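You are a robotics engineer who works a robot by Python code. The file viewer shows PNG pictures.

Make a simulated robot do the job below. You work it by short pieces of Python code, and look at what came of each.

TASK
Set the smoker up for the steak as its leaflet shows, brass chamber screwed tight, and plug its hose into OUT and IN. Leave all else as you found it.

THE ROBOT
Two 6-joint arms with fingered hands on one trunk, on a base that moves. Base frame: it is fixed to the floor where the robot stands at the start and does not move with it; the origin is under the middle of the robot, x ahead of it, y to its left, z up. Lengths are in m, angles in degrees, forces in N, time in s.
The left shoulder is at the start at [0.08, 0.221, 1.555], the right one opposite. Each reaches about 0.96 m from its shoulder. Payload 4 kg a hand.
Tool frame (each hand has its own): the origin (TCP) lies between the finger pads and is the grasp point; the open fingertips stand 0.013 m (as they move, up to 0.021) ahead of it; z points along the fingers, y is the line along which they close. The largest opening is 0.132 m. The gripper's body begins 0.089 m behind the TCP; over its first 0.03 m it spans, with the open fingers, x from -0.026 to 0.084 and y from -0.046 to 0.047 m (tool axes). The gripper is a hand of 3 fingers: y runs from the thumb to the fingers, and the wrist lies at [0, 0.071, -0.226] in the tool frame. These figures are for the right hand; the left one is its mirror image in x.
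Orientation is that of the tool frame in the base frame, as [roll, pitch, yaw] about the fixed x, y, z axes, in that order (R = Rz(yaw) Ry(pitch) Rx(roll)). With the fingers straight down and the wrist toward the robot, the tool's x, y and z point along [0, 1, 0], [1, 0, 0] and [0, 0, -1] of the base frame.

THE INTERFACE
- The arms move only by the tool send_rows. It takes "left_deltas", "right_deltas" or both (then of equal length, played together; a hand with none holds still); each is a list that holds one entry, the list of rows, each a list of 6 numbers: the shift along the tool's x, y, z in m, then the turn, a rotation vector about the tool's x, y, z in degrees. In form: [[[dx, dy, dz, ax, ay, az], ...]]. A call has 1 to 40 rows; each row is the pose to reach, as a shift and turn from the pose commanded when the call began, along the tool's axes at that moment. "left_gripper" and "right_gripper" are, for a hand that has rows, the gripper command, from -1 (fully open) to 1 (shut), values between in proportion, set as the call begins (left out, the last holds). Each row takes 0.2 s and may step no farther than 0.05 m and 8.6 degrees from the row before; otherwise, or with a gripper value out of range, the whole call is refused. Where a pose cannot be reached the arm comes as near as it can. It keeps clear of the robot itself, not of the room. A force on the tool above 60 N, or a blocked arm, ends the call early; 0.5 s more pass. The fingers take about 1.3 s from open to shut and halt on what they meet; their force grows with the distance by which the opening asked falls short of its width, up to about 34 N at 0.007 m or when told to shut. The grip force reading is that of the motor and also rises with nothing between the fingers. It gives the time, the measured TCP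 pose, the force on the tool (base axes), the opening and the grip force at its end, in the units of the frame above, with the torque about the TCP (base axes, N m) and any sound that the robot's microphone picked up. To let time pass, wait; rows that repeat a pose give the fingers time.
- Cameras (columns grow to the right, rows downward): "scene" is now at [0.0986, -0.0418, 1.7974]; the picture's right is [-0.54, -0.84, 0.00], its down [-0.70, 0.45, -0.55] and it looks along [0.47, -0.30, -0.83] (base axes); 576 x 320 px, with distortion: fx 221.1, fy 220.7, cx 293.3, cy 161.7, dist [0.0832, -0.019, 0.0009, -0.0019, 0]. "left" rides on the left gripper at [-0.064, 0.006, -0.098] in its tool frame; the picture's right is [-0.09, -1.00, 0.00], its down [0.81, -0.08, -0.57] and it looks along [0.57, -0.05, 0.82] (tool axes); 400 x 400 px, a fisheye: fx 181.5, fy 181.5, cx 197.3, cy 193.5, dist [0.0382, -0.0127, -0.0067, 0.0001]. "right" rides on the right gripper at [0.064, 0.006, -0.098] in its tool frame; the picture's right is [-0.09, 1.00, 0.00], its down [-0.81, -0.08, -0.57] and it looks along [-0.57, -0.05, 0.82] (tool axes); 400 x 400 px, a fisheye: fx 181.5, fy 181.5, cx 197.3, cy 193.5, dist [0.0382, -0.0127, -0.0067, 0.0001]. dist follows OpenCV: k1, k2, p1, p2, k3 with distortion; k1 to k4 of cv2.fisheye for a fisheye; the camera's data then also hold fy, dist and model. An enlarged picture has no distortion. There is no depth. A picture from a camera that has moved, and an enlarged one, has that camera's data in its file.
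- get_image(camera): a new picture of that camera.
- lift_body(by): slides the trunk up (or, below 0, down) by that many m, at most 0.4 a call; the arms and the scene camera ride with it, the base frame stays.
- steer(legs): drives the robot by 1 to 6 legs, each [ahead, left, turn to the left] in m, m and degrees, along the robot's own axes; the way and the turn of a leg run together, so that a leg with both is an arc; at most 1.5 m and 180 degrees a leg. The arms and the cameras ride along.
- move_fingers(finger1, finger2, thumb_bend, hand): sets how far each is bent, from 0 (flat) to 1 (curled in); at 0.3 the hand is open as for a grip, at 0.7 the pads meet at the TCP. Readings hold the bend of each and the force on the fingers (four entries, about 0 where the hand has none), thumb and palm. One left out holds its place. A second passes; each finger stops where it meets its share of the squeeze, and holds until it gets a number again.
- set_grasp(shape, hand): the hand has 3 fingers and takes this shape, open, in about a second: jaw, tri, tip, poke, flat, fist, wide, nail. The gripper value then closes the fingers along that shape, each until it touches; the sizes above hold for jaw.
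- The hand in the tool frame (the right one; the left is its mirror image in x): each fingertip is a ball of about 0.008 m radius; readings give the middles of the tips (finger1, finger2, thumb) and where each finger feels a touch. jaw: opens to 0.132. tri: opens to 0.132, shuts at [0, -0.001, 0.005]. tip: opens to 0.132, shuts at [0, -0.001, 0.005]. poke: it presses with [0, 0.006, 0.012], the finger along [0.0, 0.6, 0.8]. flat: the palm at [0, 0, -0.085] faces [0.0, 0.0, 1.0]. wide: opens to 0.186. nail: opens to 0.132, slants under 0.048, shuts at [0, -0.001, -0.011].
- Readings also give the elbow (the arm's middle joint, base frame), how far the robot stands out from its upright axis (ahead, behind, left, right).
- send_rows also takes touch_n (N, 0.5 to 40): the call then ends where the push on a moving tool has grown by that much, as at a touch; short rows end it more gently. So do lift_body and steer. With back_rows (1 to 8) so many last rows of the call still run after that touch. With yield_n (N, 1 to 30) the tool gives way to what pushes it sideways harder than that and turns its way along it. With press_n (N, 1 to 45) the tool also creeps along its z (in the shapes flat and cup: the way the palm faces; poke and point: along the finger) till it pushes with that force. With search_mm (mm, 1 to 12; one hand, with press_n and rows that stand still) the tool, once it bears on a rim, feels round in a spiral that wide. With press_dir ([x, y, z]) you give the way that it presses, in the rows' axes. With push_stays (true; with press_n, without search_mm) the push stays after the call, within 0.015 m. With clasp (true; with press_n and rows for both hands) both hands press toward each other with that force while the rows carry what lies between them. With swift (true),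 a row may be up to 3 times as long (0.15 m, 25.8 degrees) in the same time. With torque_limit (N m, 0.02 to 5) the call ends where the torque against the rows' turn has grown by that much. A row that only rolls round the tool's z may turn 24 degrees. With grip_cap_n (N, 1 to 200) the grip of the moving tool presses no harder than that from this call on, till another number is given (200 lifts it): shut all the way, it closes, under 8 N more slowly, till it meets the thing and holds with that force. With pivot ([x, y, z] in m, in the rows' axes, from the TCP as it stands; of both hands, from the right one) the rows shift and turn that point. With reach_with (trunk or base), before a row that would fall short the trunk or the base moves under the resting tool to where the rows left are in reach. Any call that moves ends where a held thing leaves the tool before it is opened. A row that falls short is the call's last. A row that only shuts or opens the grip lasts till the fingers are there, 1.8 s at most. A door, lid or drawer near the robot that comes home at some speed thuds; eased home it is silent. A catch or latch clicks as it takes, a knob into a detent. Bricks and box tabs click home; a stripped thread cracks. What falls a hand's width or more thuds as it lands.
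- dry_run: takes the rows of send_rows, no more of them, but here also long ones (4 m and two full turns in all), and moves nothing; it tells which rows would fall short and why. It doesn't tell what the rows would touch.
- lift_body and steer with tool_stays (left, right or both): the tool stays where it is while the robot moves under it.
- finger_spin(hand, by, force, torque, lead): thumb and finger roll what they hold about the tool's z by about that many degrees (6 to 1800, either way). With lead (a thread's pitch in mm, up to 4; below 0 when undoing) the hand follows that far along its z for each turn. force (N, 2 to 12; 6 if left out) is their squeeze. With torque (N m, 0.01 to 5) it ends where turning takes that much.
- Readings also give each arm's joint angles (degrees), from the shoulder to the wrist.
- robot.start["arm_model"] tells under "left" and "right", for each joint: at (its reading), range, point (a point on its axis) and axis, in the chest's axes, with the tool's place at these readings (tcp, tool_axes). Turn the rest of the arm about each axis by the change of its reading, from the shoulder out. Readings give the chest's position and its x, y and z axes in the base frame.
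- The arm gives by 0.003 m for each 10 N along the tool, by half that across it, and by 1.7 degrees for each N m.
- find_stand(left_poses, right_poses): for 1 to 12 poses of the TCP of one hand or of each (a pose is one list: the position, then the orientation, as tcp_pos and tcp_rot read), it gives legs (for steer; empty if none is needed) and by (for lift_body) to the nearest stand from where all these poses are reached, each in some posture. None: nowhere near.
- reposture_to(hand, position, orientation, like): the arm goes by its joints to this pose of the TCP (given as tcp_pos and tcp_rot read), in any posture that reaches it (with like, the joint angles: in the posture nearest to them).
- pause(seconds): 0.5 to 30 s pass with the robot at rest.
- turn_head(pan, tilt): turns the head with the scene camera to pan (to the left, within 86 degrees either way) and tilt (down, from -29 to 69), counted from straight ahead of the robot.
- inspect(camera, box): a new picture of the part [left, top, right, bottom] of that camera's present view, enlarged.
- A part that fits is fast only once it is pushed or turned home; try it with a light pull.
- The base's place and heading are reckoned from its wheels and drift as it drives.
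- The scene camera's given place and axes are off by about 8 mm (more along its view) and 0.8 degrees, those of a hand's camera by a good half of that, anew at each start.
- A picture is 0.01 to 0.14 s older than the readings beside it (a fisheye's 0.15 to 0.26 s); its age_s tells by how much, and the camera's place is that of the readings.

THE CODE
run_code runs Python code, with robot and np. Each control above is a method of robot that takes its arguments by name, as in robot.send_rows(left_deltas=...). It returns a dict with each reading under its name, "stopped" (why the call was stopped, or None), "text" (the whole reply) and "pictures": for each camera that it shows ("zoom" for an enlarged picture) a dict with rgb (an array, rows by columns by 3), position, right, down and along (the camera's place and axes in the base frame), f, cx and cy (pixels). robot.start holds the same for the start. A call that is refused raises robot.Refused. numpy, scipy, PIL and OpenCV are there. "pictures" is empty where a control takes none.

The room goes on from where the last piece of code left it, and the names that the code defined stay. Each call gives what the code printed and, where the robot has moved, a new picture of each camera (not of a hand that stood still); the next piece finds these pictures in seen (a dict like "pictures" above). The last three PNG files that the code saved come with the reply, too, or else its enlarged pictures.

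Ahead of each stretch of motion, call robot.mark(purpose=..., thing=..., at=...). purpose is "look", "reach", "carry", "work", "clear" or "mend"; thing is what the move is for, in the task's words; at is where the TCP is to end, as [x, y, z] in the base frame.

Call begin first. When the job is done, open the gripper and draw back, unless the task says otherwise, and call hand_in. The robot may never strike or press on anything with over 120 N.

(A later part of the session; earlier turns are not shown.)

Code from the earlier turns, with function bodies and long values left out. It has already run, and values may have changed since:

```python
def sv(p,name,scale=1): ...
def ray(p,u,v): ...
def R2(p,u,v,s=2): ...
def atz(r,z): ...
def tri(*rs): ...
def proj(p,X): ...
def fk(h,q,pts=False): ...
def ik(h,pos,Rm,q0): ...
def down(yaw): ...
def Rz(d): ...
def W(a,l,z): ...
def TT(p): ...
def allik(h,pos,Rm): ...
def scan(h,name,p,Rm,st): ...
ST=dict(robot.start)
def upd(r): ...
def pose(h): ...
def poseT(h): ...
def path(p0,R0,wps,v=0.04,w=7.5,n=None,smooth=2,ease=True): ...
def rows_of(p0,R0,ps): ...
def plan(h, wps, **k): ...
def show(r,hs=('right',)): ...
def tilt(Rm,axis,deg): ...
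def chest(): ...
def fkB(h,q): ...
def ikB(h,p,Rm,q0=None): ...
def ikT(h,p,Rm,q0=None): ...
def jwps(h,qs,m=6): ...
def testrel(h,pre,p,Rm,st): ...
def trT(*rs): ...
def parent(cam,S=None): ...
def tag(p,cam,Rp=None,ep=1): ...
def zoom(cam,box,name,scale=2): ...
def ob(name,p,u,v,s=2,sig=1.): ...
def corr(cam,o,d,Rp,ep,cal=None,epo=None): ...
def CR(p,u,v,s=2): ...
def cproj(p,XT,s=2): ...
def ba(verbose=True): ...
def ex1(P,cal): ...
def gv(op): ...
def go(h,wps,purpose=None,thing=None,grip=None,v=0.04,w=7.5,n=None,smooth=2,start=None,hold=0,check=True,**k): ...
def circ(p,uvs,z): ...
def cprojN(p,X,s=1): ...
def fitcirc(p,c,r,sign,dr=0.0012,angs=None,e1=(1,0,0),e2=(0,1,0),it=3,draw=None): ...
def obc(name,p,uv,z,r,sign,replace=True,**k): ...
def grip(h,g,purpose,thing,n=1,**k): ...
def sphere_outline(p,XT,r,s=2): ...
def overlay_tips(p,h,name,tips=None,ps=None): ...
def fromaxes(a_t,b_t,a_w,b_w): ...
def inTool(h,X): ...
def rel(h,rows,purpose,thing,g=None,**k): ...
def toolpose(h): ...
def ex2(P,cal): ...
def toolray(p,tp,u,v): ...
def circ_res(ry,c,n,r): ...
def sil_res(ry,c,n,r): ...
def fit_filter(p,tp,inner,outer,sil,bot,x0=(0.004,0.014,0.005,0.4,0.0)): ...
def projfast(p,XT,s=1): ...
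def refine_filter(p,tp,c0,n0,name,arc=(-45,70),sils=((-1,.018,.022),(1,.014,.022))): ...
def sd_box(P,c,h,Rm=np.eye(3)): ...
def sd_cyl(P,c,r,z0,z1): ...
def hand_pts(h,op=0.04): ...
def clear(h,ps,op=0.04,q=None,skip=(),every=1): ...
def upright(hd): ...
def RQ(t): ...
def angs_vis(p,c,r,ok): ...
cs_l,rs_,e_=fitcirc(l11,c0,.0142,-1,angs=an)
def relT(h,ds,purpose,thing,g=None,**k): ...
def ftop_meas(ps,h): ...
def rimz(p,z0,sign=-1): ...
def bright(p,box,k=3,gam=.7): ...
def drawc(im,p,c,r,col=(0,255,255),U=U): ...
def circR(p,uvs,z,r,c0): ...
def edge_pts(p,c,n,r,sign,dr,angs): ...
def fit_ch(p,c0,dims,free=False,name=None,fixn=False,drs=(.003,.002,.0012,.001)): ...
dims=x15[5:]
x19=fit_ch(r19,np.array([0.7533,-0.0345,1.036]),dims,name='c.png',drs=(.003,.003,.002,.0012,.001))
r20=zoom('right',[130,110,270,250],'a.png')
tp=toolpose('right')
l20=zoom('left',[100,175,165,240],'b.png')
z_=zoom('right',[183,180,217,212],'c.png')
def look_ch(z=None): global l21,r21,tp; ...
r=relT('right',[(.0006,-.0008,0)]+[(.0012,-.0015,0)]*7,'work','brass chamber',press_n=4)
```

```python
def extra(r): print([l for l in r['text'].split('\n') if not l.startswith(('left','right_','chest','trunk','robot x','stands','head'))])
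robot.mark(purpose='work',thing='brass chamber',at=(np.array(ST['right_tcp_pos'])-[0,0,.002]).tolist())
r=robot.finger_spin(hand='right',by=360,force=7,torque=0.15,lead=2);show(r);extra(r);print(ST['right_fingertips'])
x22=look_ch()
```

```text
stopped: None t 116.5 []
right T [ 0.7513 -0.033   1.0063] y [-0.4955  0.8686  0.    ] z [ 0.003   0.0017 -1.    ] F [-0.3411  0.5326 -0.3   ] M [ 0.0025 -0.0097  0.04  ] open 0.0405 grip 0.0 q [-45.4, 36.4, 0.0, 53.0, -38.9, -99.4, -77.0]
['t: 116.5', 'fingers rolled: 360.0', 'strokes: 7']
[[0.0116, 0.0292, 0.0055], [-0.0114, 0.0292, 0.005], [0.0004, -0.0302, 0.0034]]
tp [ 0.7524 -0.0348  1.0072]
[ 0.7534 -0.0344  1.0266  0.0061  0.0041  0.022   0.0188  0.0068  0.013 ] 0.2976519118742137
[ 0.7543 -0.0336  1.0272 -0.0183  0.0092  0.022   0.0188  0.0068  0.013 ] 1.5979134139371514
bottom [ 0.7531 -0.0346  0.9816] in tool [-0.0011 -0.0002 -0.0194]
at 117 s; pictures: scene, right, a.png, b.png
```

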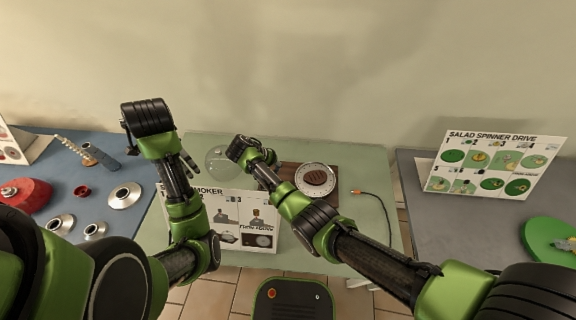

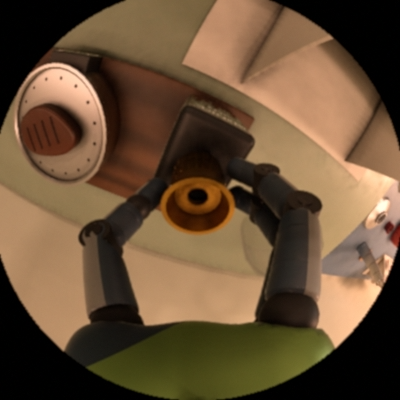

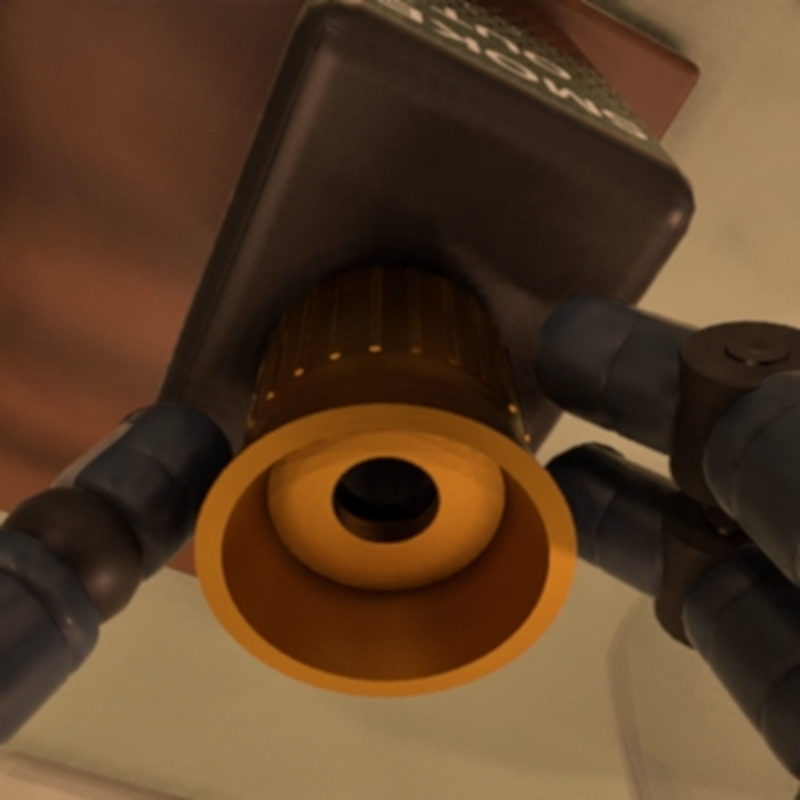

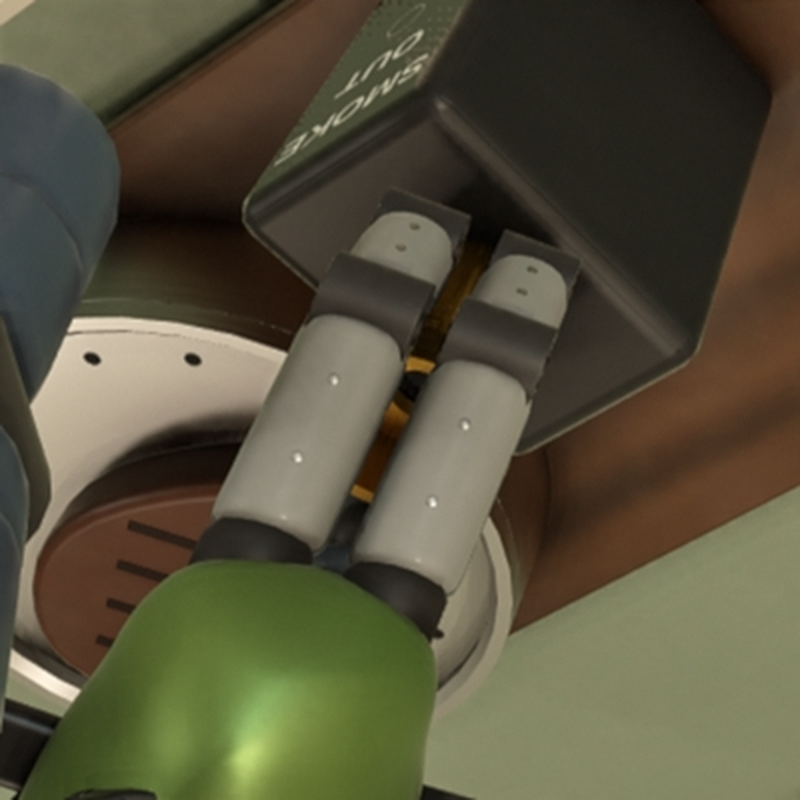

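```python
r22b=zoom('right',[165,70,275,150],'c.png')
print([l for l in r['text'].split('\n') if 'allow' in l])
r=rel('right',[(0,0,0,0,0,-a_) for a_ in(12,32,52,64)],'work','brass chamber');extra(r)
x23=look_ch()
```

```text
[]
stopped: None t 117.9 []
right T [ 0.7524 -0.0332  1.0067] y [-0.9977 -0.068  -0.0052] z [ 0.0049  0.0056 -1.    ] F [-0.1951  0.3632  1.3   ] M [-0.0266 -0.0171  0.03  ] open 0.0409 grip 0.1 q [-43.1, 22.4, 0.0, 75.5, -26.5, -66.8, -136.6]
[[0.0116, 0.0292, 0.0055], [-0.0114, 0.0292, 0.005], [0.0004, -0.0302, 0.0034]] [0.0, 0.0, 0.0, 0.1, 0.1, 0.0] None
['t: 117.9', "right joints allow a turn about the tool's z of: [120.0, -30.0]"]
tp [ 0.7523 -0.0341  1.0063]
[ 0.7516 -0.032   1.0264 -0.0006 -0.0015  0.022   0.0188  0.0068  0.013 ] 0.30091229713430984
[ 0.7527 -0.0301  1.0308  0.0055  0.0027  0.022   0.0188  0.0068  0.013 ] 0.7223472665090214
bottom [ 0.7516 -0.032   0.9814] in tool [-0.0023  0.0005 -0.0201]
at 118 s; pictures: scene, right, c.png, a.png, b.png
```

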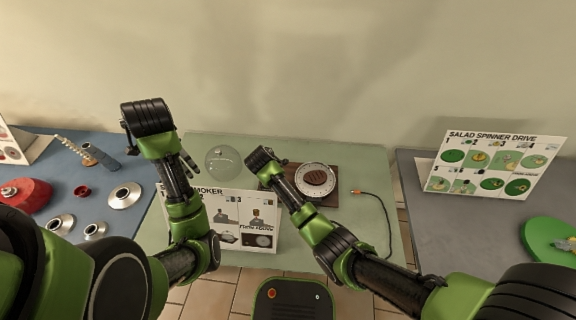

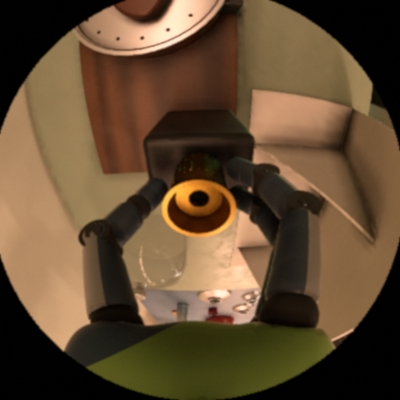

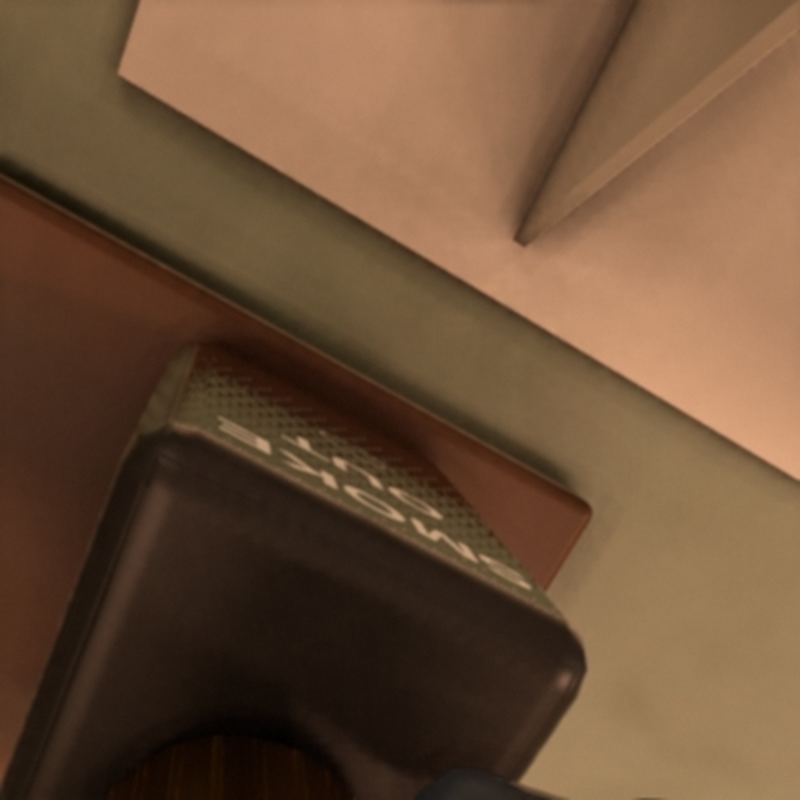

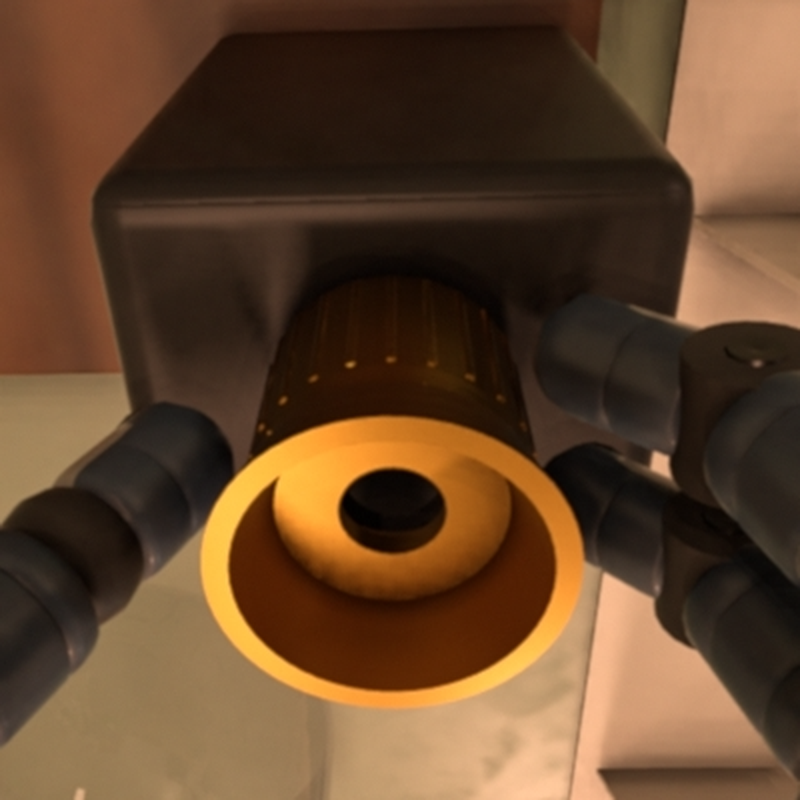

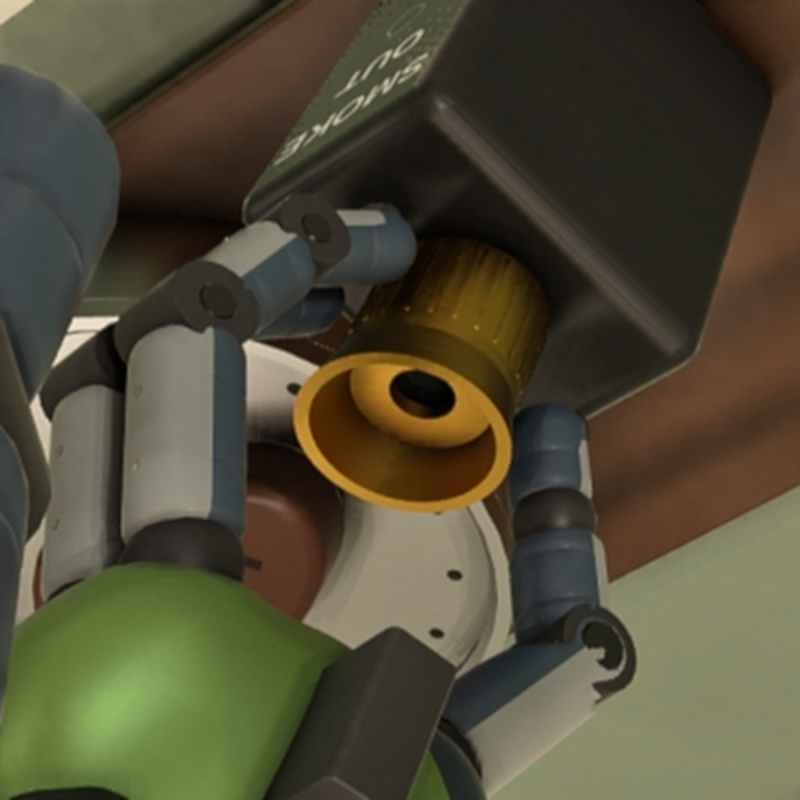

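```python
r=rel('right',[(-.0016,.0003,0)],'work','brass chamber')
robot.mark(purpose='work',thing='brass chamber',at=(np.array(ST['right_tcp_pos'])-[0,0,.004]).tolist())
r=robot.finger_spin(hand='right',by=1080,force=9,torque=0.2,lead=1.8);show(r);extra(r);print(ST['right_fingertips'])
x24=look_ch()
```

```text
stopped: None t 119.3 []
right T [ 0.7524 -0.0314  1.0051] y [-0.9977 -0.068  -0.0035] z [ 0.0032  0.0037 -1.    ] F [ 0.3165 -0.4357 -0.6   ] M [0.0072 0.0121 0.    ] open 0.0409 grip 0.1 q [-43.2, 22.7, 0.0, 75.1, -26.5, -66.9, -136.5]
[[0.0116, 0.0292, 0.0055], [-0.0114, 0.0292, 0.005], [0.0004, -0.0302, 0.0034]] [0.1, 0.0, 0.0, 0.0, 0.1, 0.0] None
stopped: None t 181.2 []
right T [ 0.7519 -0.0326  1.0036] y [ 0.1097  0.994  -0.0017] z [ 0.0033 -0.0021 -1.    ] F [-0.3387 -0.292   0.1   ] M [-0.0097 -0.0025 -0.01  ] open 0.0407 grip 0.0 q [-43.3, 47.6, 0.0, 32.0, -26.5, -110.1, -42.2]
['t: 181.2', 'fingers rolled: 520.0', 'strokes: 9']
[[0.0119, 0.0281, 0.0055], [-0.0121, 0.0283, 0.0048], [-0.0004, -0.0279, 0.0052]]
tp [ 0.7538 -0.0342  1.0042]
[ 0.7462 -0.0302  1.0336  0.0898  0.117   0.022   0.0188  0.0068  0.013 ] 2.733094156280422
[ 0.7456 -0.0079  1.0605  0.2838  0.0028  0.022   0.0188  0.0068  0.013 ] 3.6614804873808313
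bottom [ 0.7421 -0.0354  0.9886] in tool [ 0.0079  0.003  -0.0294]
at 181 s; pictures: scene, right, a.png, b.png
```

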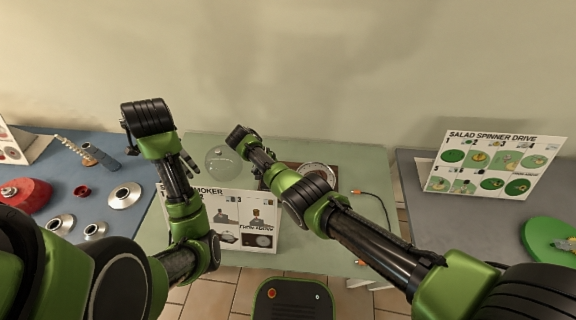

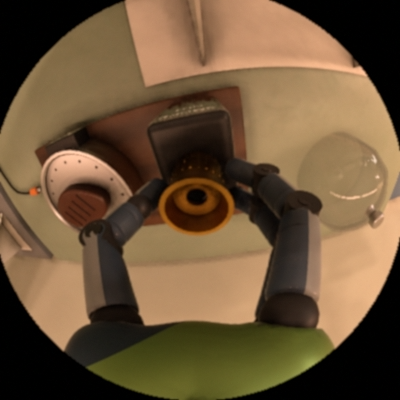

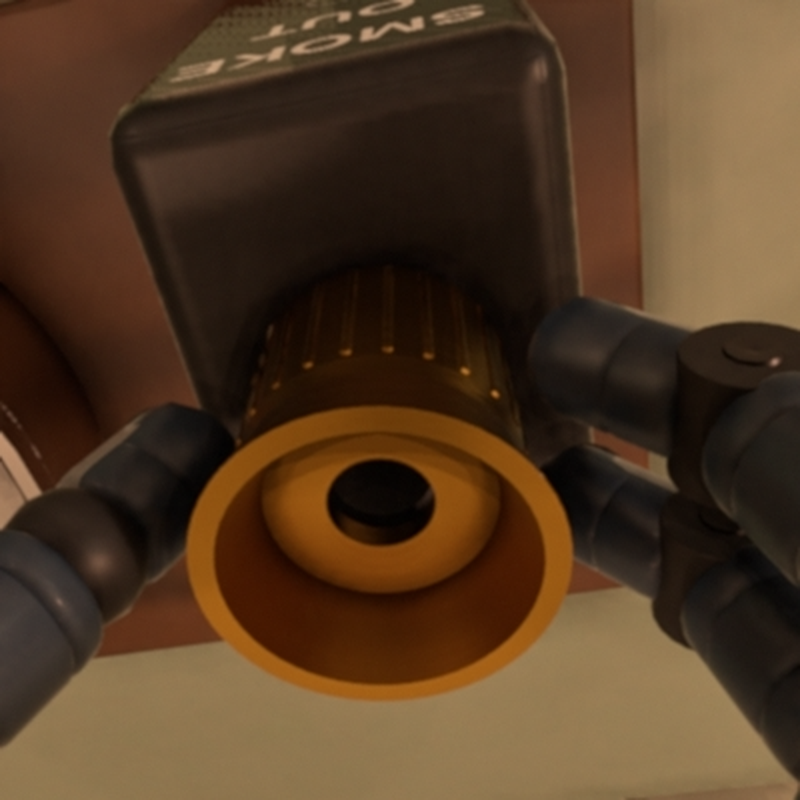

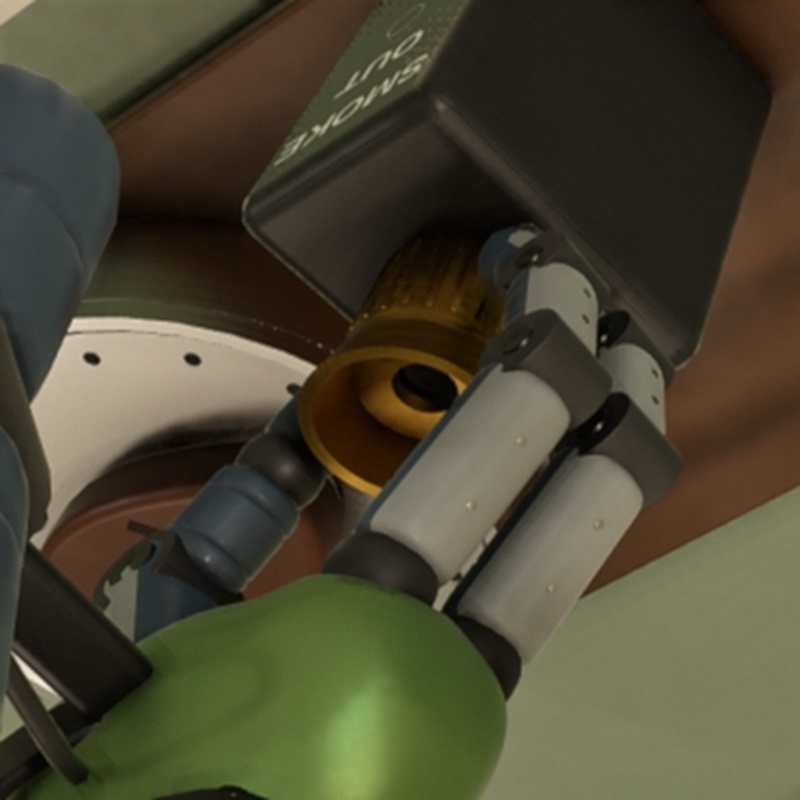

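```python
print(r['text']); print({k:v for k,v in r.items() if not k.startswith(('left','right_')) and k not in('text','pictures')})
x24=fit_ch(r21,tp[0]+tp[1]@np.array([-.0005,-.0005,-.0194]),dims,drs=(.003,.003,.002,.0012,.001),name='a.png');print(tp[1].T@(x24[:3]-tp[0]))
r24b=zoom('right',[150,75,260,150],'b.png')
r24c=zoom('right',[300,125,395,235],'c.png')
```

```text
t: 181.2
left_tcp_pos: [0.7014, 0.0371, 1.2304]
left_tcp_rot: [179.8, -0.1, -53.7]
left_wrist_force: [0.4, 0.3, -0.1]
left_mean force: [0.18, 0.02, -0.02]
left_ft_torque: [-0.01, 0.03, 0.0]
left_opening: 0.1322
left_finger_force: 0.1
left_shape: jaw
left_bend: [0.3, 0.3, 0.3]
left_finger forces: [0.0, 0.0, 0.0, 0.0, 0.0, 0.0]
left_fingertips: [[-0.0122, 0.074, 0.0048], [0.0124, 0.074, 0.0049], [-0.0002, -0.0751, 0.004]]
left_joint angles: [18.0, 12.5, 0.0, 132.8, -21.1, -108.7, -161.3]
left_elbow: [0.4144, -0.0244, 1.1956]
right_tcp_pos: [0.7209, -0.216, 1.0036]
right_tcp_rot: [-179.9, 0.2, 159.5]
right_wrist_force: [-0.4, -0.2, 0.1]
right_mean force: [-0.76, -0.17, 0.3]
right_ft_torque: [-0.01, 0.0, -0.01]
right_opening: 0.0407
right_finger_force: 0.0
right_shape: tip
right_bend: [0.58, 0.58, 0.58]
right_finger forces: [0.0, 0.0, 0.0, 0.0, 0.0, 0.0]
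right_fingertips: [[0.0119, 0.0281, 0.0055], [-0.0121, 0.0283, 0.0048], [-0.0004, -0.0279, 0.0052]]
right_joint angles: [-43.3, 47.6, 0.0, 32.0, -26.5, -110.1, -42.2]
right_elbow: [0.453, -0.3076, 1.3321]
trunk travel left (down, up): [-0.808, 0.032]
robot x, y, heading: [0.1656, -0.2259, -13.6]
stands out: [0.6, 0.29, 0.455, 0.32]
chest position: [0.1702, -0.2245, 1.5552]
chest axes: [[0.9707, -0.2404, -0.0026], [0.2404, 0.9707, -0.0015], [0.0029, 0.0008, 1.0]]
head pan, tilt: [5.1, 58.0]
fingers rolled: 520.0
strokes: 9
{'stopped': None, 't': 181.2, 'trunk travel left (down, up)': [-0.808, 0.032], 'robot x, y, heading': [0.1656, -0.2259, -13.6], 'stands out': [0.6, 0.29, 0.455, 0.32], 'chest position': [0.1702, -0.2245, 1.5552], 'chest axes': [[0.9707, -0.2404, -0.0026], [0.2404, 0.9707, -0.0015], [0.0029, 0.0008, 1.0]], 'head pan, tilt': [5.1, 58.0], 'fingers rolled': 520.0, 'strokes': 9}
[ 0.7544 -0.035   1.0246  0.0045  0.0022  0.022   0.0188  0.0068  0.013 ] 0.3235149799181034
[-0.0008 -0.0008 -0.0203]
at 181 s; pictures: a.png, b.png, c.png
```

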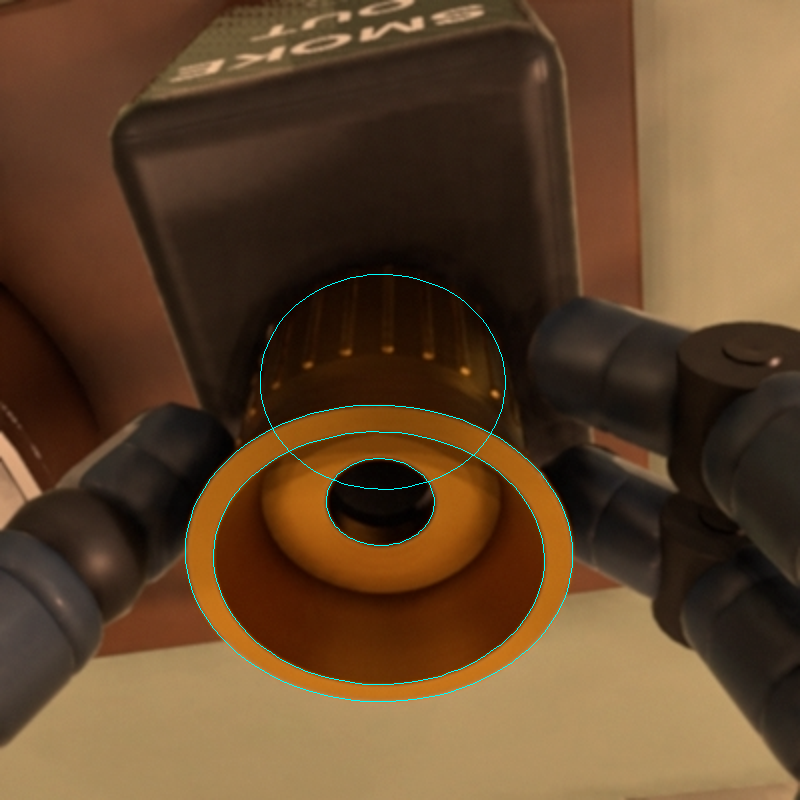

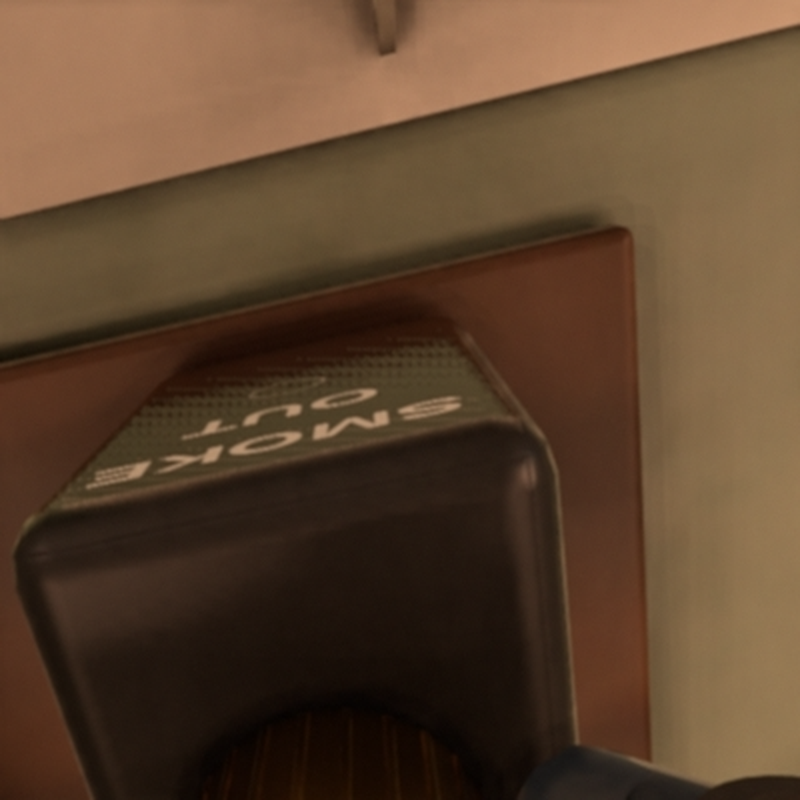

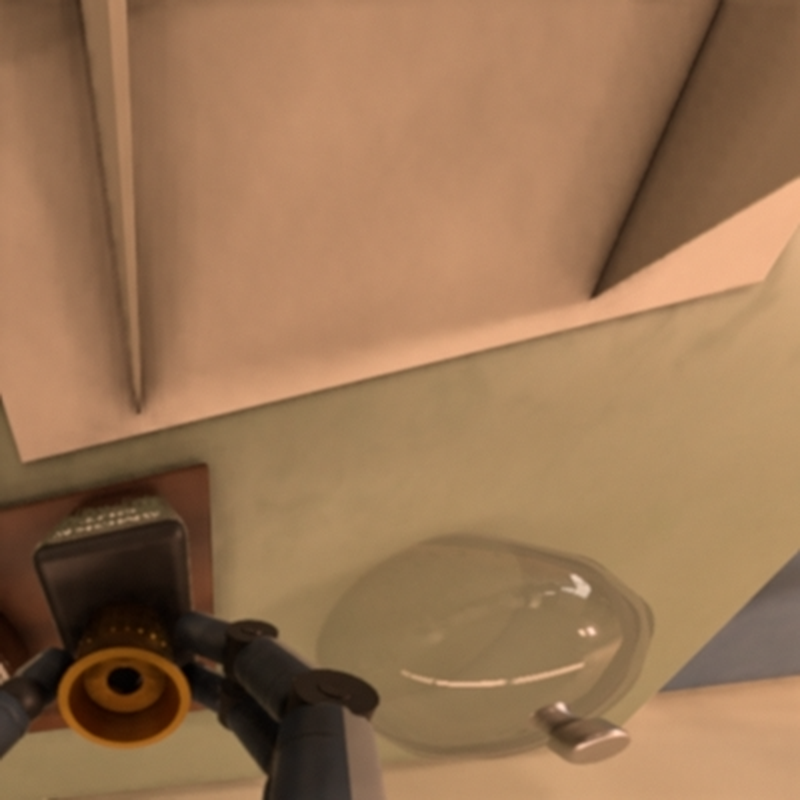

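```python
ob('knob',r24c,588,743,sig=3) if False else None
def yawT(h='right'):
    Rm=poseT(h)[1]; return np.degrees(np.arctan2(Rm[1,1],Rm[0,1]))%360
def stroke(tq,cap,to=88,frm=198,step=14):
    a=frm-yawT()
    rows=[(0,0,0,0,0,0)] if ST['right_finger_force']>1 else []
    n=int(np.ceil(a/22)); rows+=[(0,0,0,0,0,-a*k/n) for k in range(1,n+1)]
    robot.mark(purpose='work',thing='brass chamber',at=ST['right_tcp_pos'])
    r=upd(robot.send_rows(right_deltas=[[list(map(float,x)) for x in rows]],right_gripper=gv(0.044)))
    a=yawT()-to; n=int(np.ceil(a/step)); y0=yawT()
    rows=[[0.]*6]+[[0,0,0,0,0,float(a*k/n)] for k in range(1,n+1)]
    r=robot.send_rows(right_deltas=[rows],right_gripper=1,grip_cap_n=cap,torque_limit=tq);show(r);extra(r)
    print('turned',y0-yawT(),ST['right_finger forces'],r.get('right_mean force'));return r
r=stroke(0.25,14)
def rimfit():
    global r21,tp
    r21=zoom('right',[130,110,270,250],'a.png');tp=toolpose('right')
    x=fit_ch(r21,tp[0]+tp[1]@np.array([-.0005,-.0005,-.0194]),dims,drs=(.003,.003,.002,.0012,.001));print(tp[1].T@(x[:3]-tp[0]));return x
x25=rimfit()
```

```text
stopped: None t 186.4 []
right T [ 0.7506 -0.0329  1.0044] y [ 0.0367  0.9993 -0.0105] z [ 0.0083 -0.0108 -0.9999] F [-1.6165 -2.9878  1.1   ] M [0.0097 0.0025 0.05  ] open 0.0319 grip 14.1 q [-43.8, 46.2, 0.0, 34.5, -29.0, -109.5, -46.3]
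['t: 186.4', "right joints allow a turn about the tool's z of: [20.0, -120.0]"]
turned 110.11012299240322 [6.5, 5.9, 0.1, 0.1, 14.3, 0.0] None
[ 0.7534 -0.0333  1.0235  0.0034 -0.0018  0.022   0.0188  0.0068  0.013 ] 0.2795485380201219
[-0.0018 -0.0001 -0.0197]
at 186 s; pictures: scene, right, a.png
```

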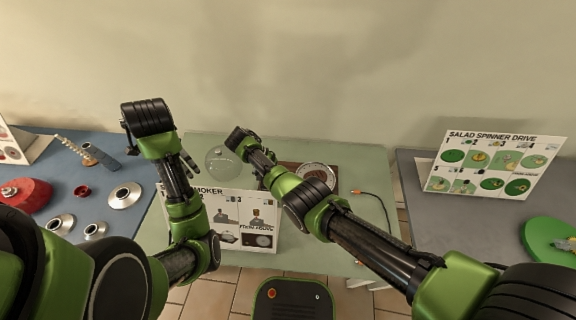

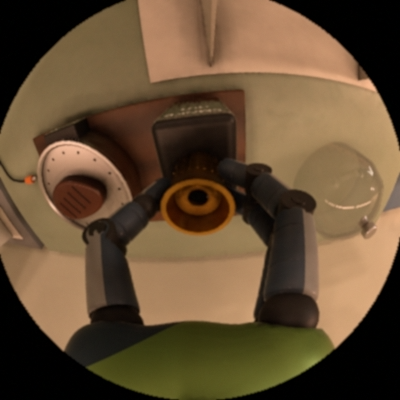

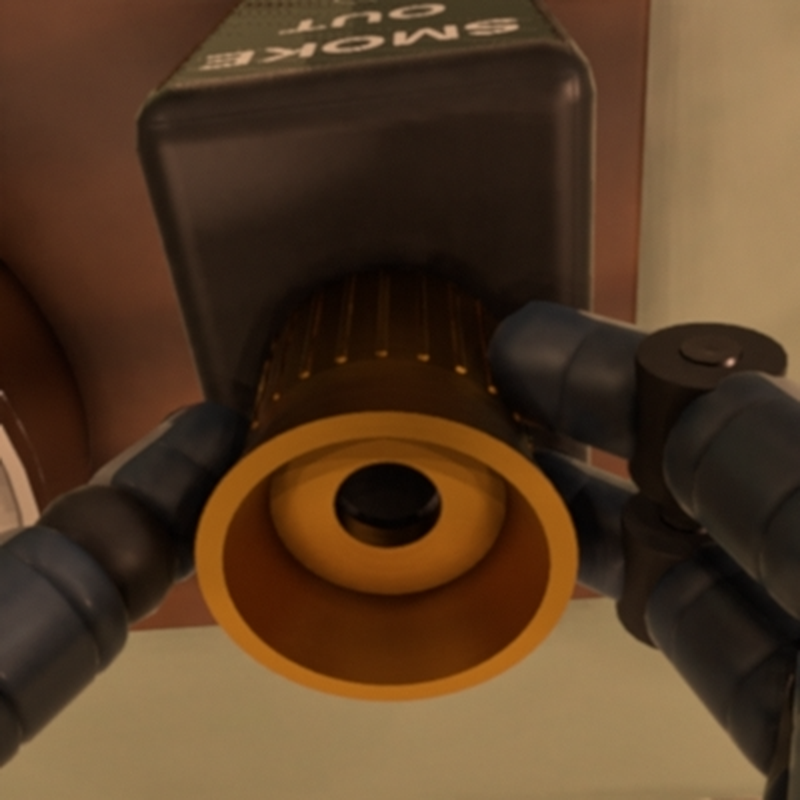

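```python
for i in range(4):
    r=stroke(0.25,14,to=92); x25=rimfit()
    if r['stopped'] or abs(ST['right_ft_torque'][2])>.12: break
```

```text
stopped: stopped in row 9 (right hand): the torque grew by the amount asked; the commanded pose is now the measured one t 191.9 []
right T [ 0.7504 -0.0329  1.0047] y [-0.1736  0.9848 -0.0087] z [ 0.0118 -0.0068 -0.9999] F [-1.4051 -0.5619  0.    ] M [-0.0292  0.0339 -0.09  ] open 0.0308 grip 14.5 q [-44.7, 41.9, 0.0, 42.6, -34.2, -106.7, -58.4]
['t: 191.9', "right joints allow a turn about the tool's z of: [30.0, -110.0]", 'stopped in row 9 (right hand): the torque grew by the amount asked; the commanded pose is now the measured one']
turned 97.91151932508613 [7.9, 7.0, 0.0, 0.0, 12.6, 0.1] None
[ 0.7532 -0.0338  1.0238  0.0047  0.0028  0.022   0.0188  0.0068  0.013 ] 0.2630003196279589
[-0.0021  0.     -0.019 ]
at 192 s; pictures: scene, right, a.png
```

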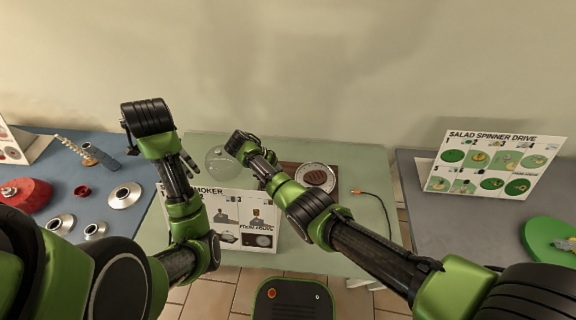

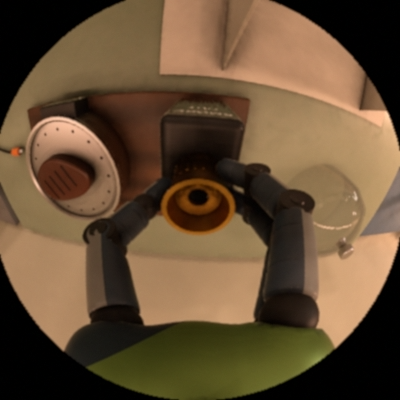

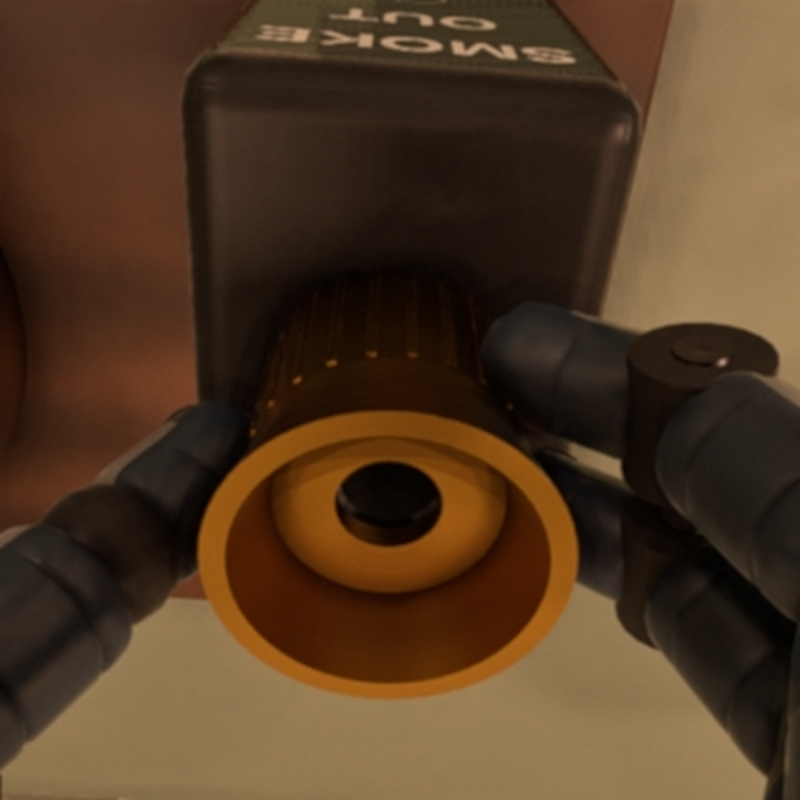

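```python
lA=zoom('left',[100,150,190,240],'c.png')
robot.mark(purpose='work',thing='brass chamber',at=ST['right_tcp_pos'])
y0=yawT()
rows=[[0.]*6]+[[0,0,0,0,0,1.2*k] for k in range(1,17)]
r=robot.send_rows(right_deltas=[rows],right_gripper=1,grip_cap_n=28,torque_limit=0.55);show(r);extra(r)
print('turned',y0-yawT(),ST['right_finger forces'],ST['right_fingertips'])
r25=r21; x26=rimfit()
lB=zoom('left',[100,150,190,240],'b.png')
```

```text
stopped: stopped in row 7 (right hand): the torque grew by the amount asked; the commanded pose is now the measured one t 194.0 []
right T [ 0.7502 -0.0331  1.0043] y [-0.0976  0.9952 -0.0052] z [ 0.0022 -0.005  -1.    ] F [-1.8641 -1.1938 -0.2   ] M [0.0823 0.0415 0.46  ] open 0.0309 grip 28.2 q [-44.3, 43.4, 0.0, 39.7, -32.1, -108.0, -54.2]
['t: 194.0', "right joints allow a turn about the tool's z of: [30.0, -110.0]", 'stopped in row 7 (right hand): the torque grew by the amount asked; the commanded pose is now the measured one']
turned 4.395287578335143 [18.5, 12.0, 0.0, 0.0, 28.3, 0.0] [[0.012, 0.0204, 0.0051], [-0.0112, 0.0216, 0.0052], [0.0001, -0.0225, 0.0026]]
[ 0.7533 -0.0337  1.0237  0.0052  0.0034  0.022   0.0188  0.0068  0.013 ] 0.24319207832447798
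[-0.002   0.0004 -0.0194]
at 194 s; pictures: scene, right, c.png, a.png, b.png
```

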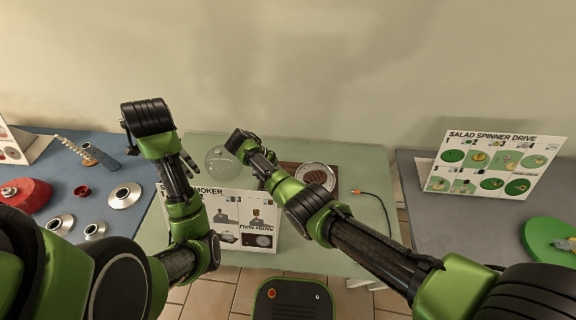

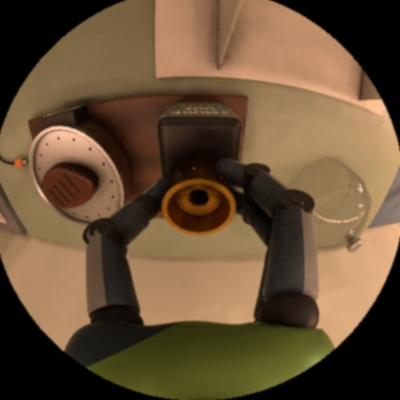

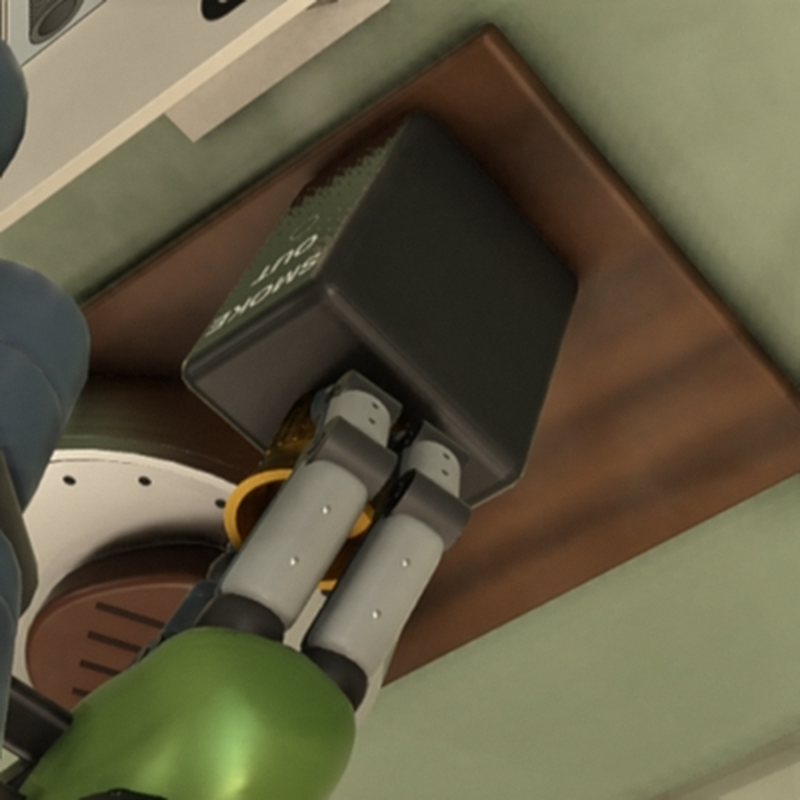

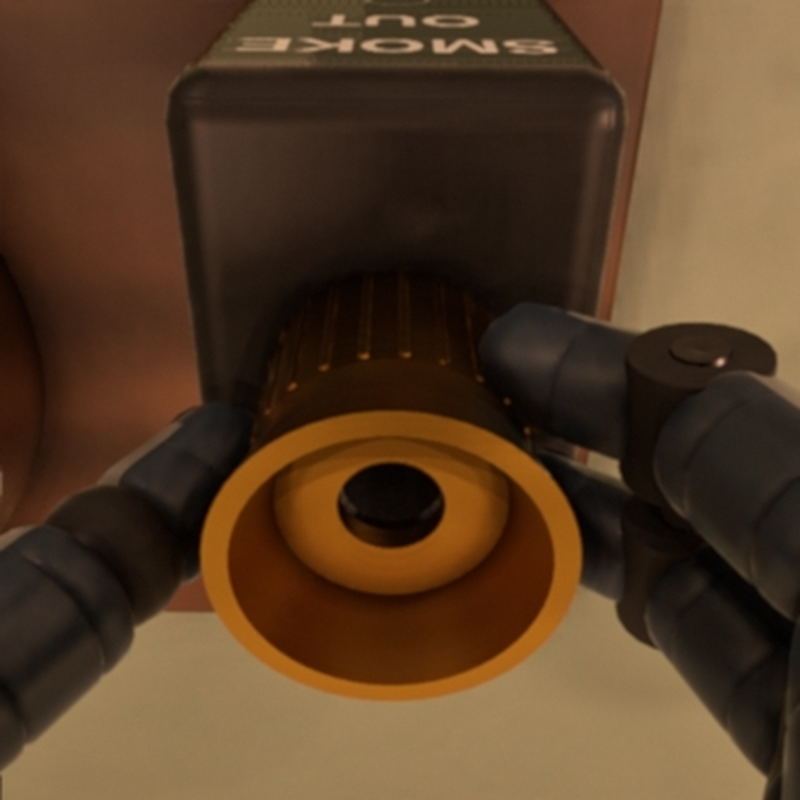

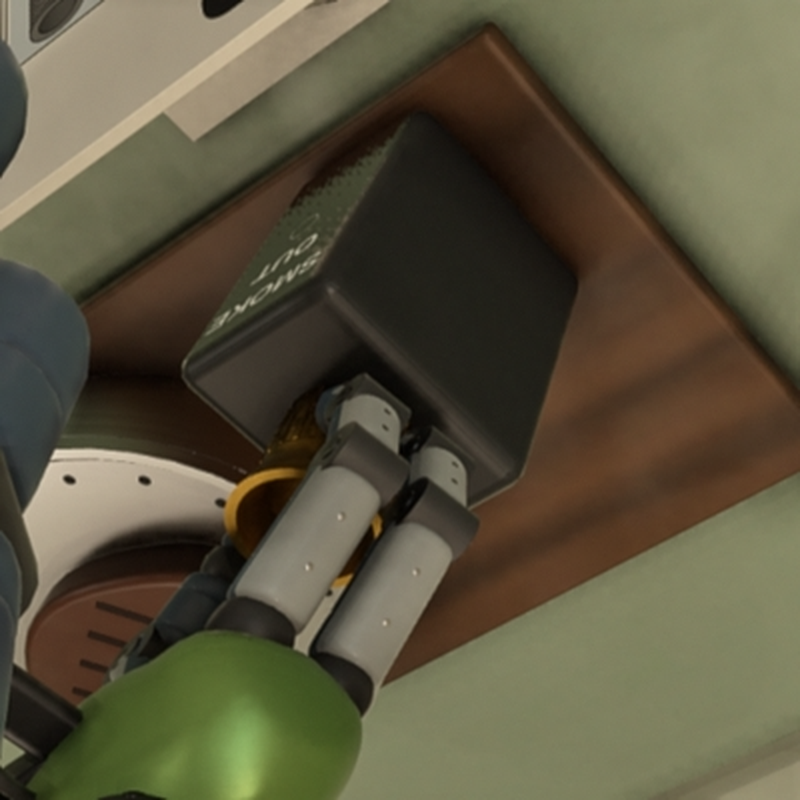

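```python
rk=zoom('right',[335,222,372,262],'a.png')
lk=zoom('left',[228,162,268,202],'b.png')
sk_=zoom('scene',[198,142,248,180],'c.png')
```

```text
at 194 s; pictures: a.png, b.png, c.png
```

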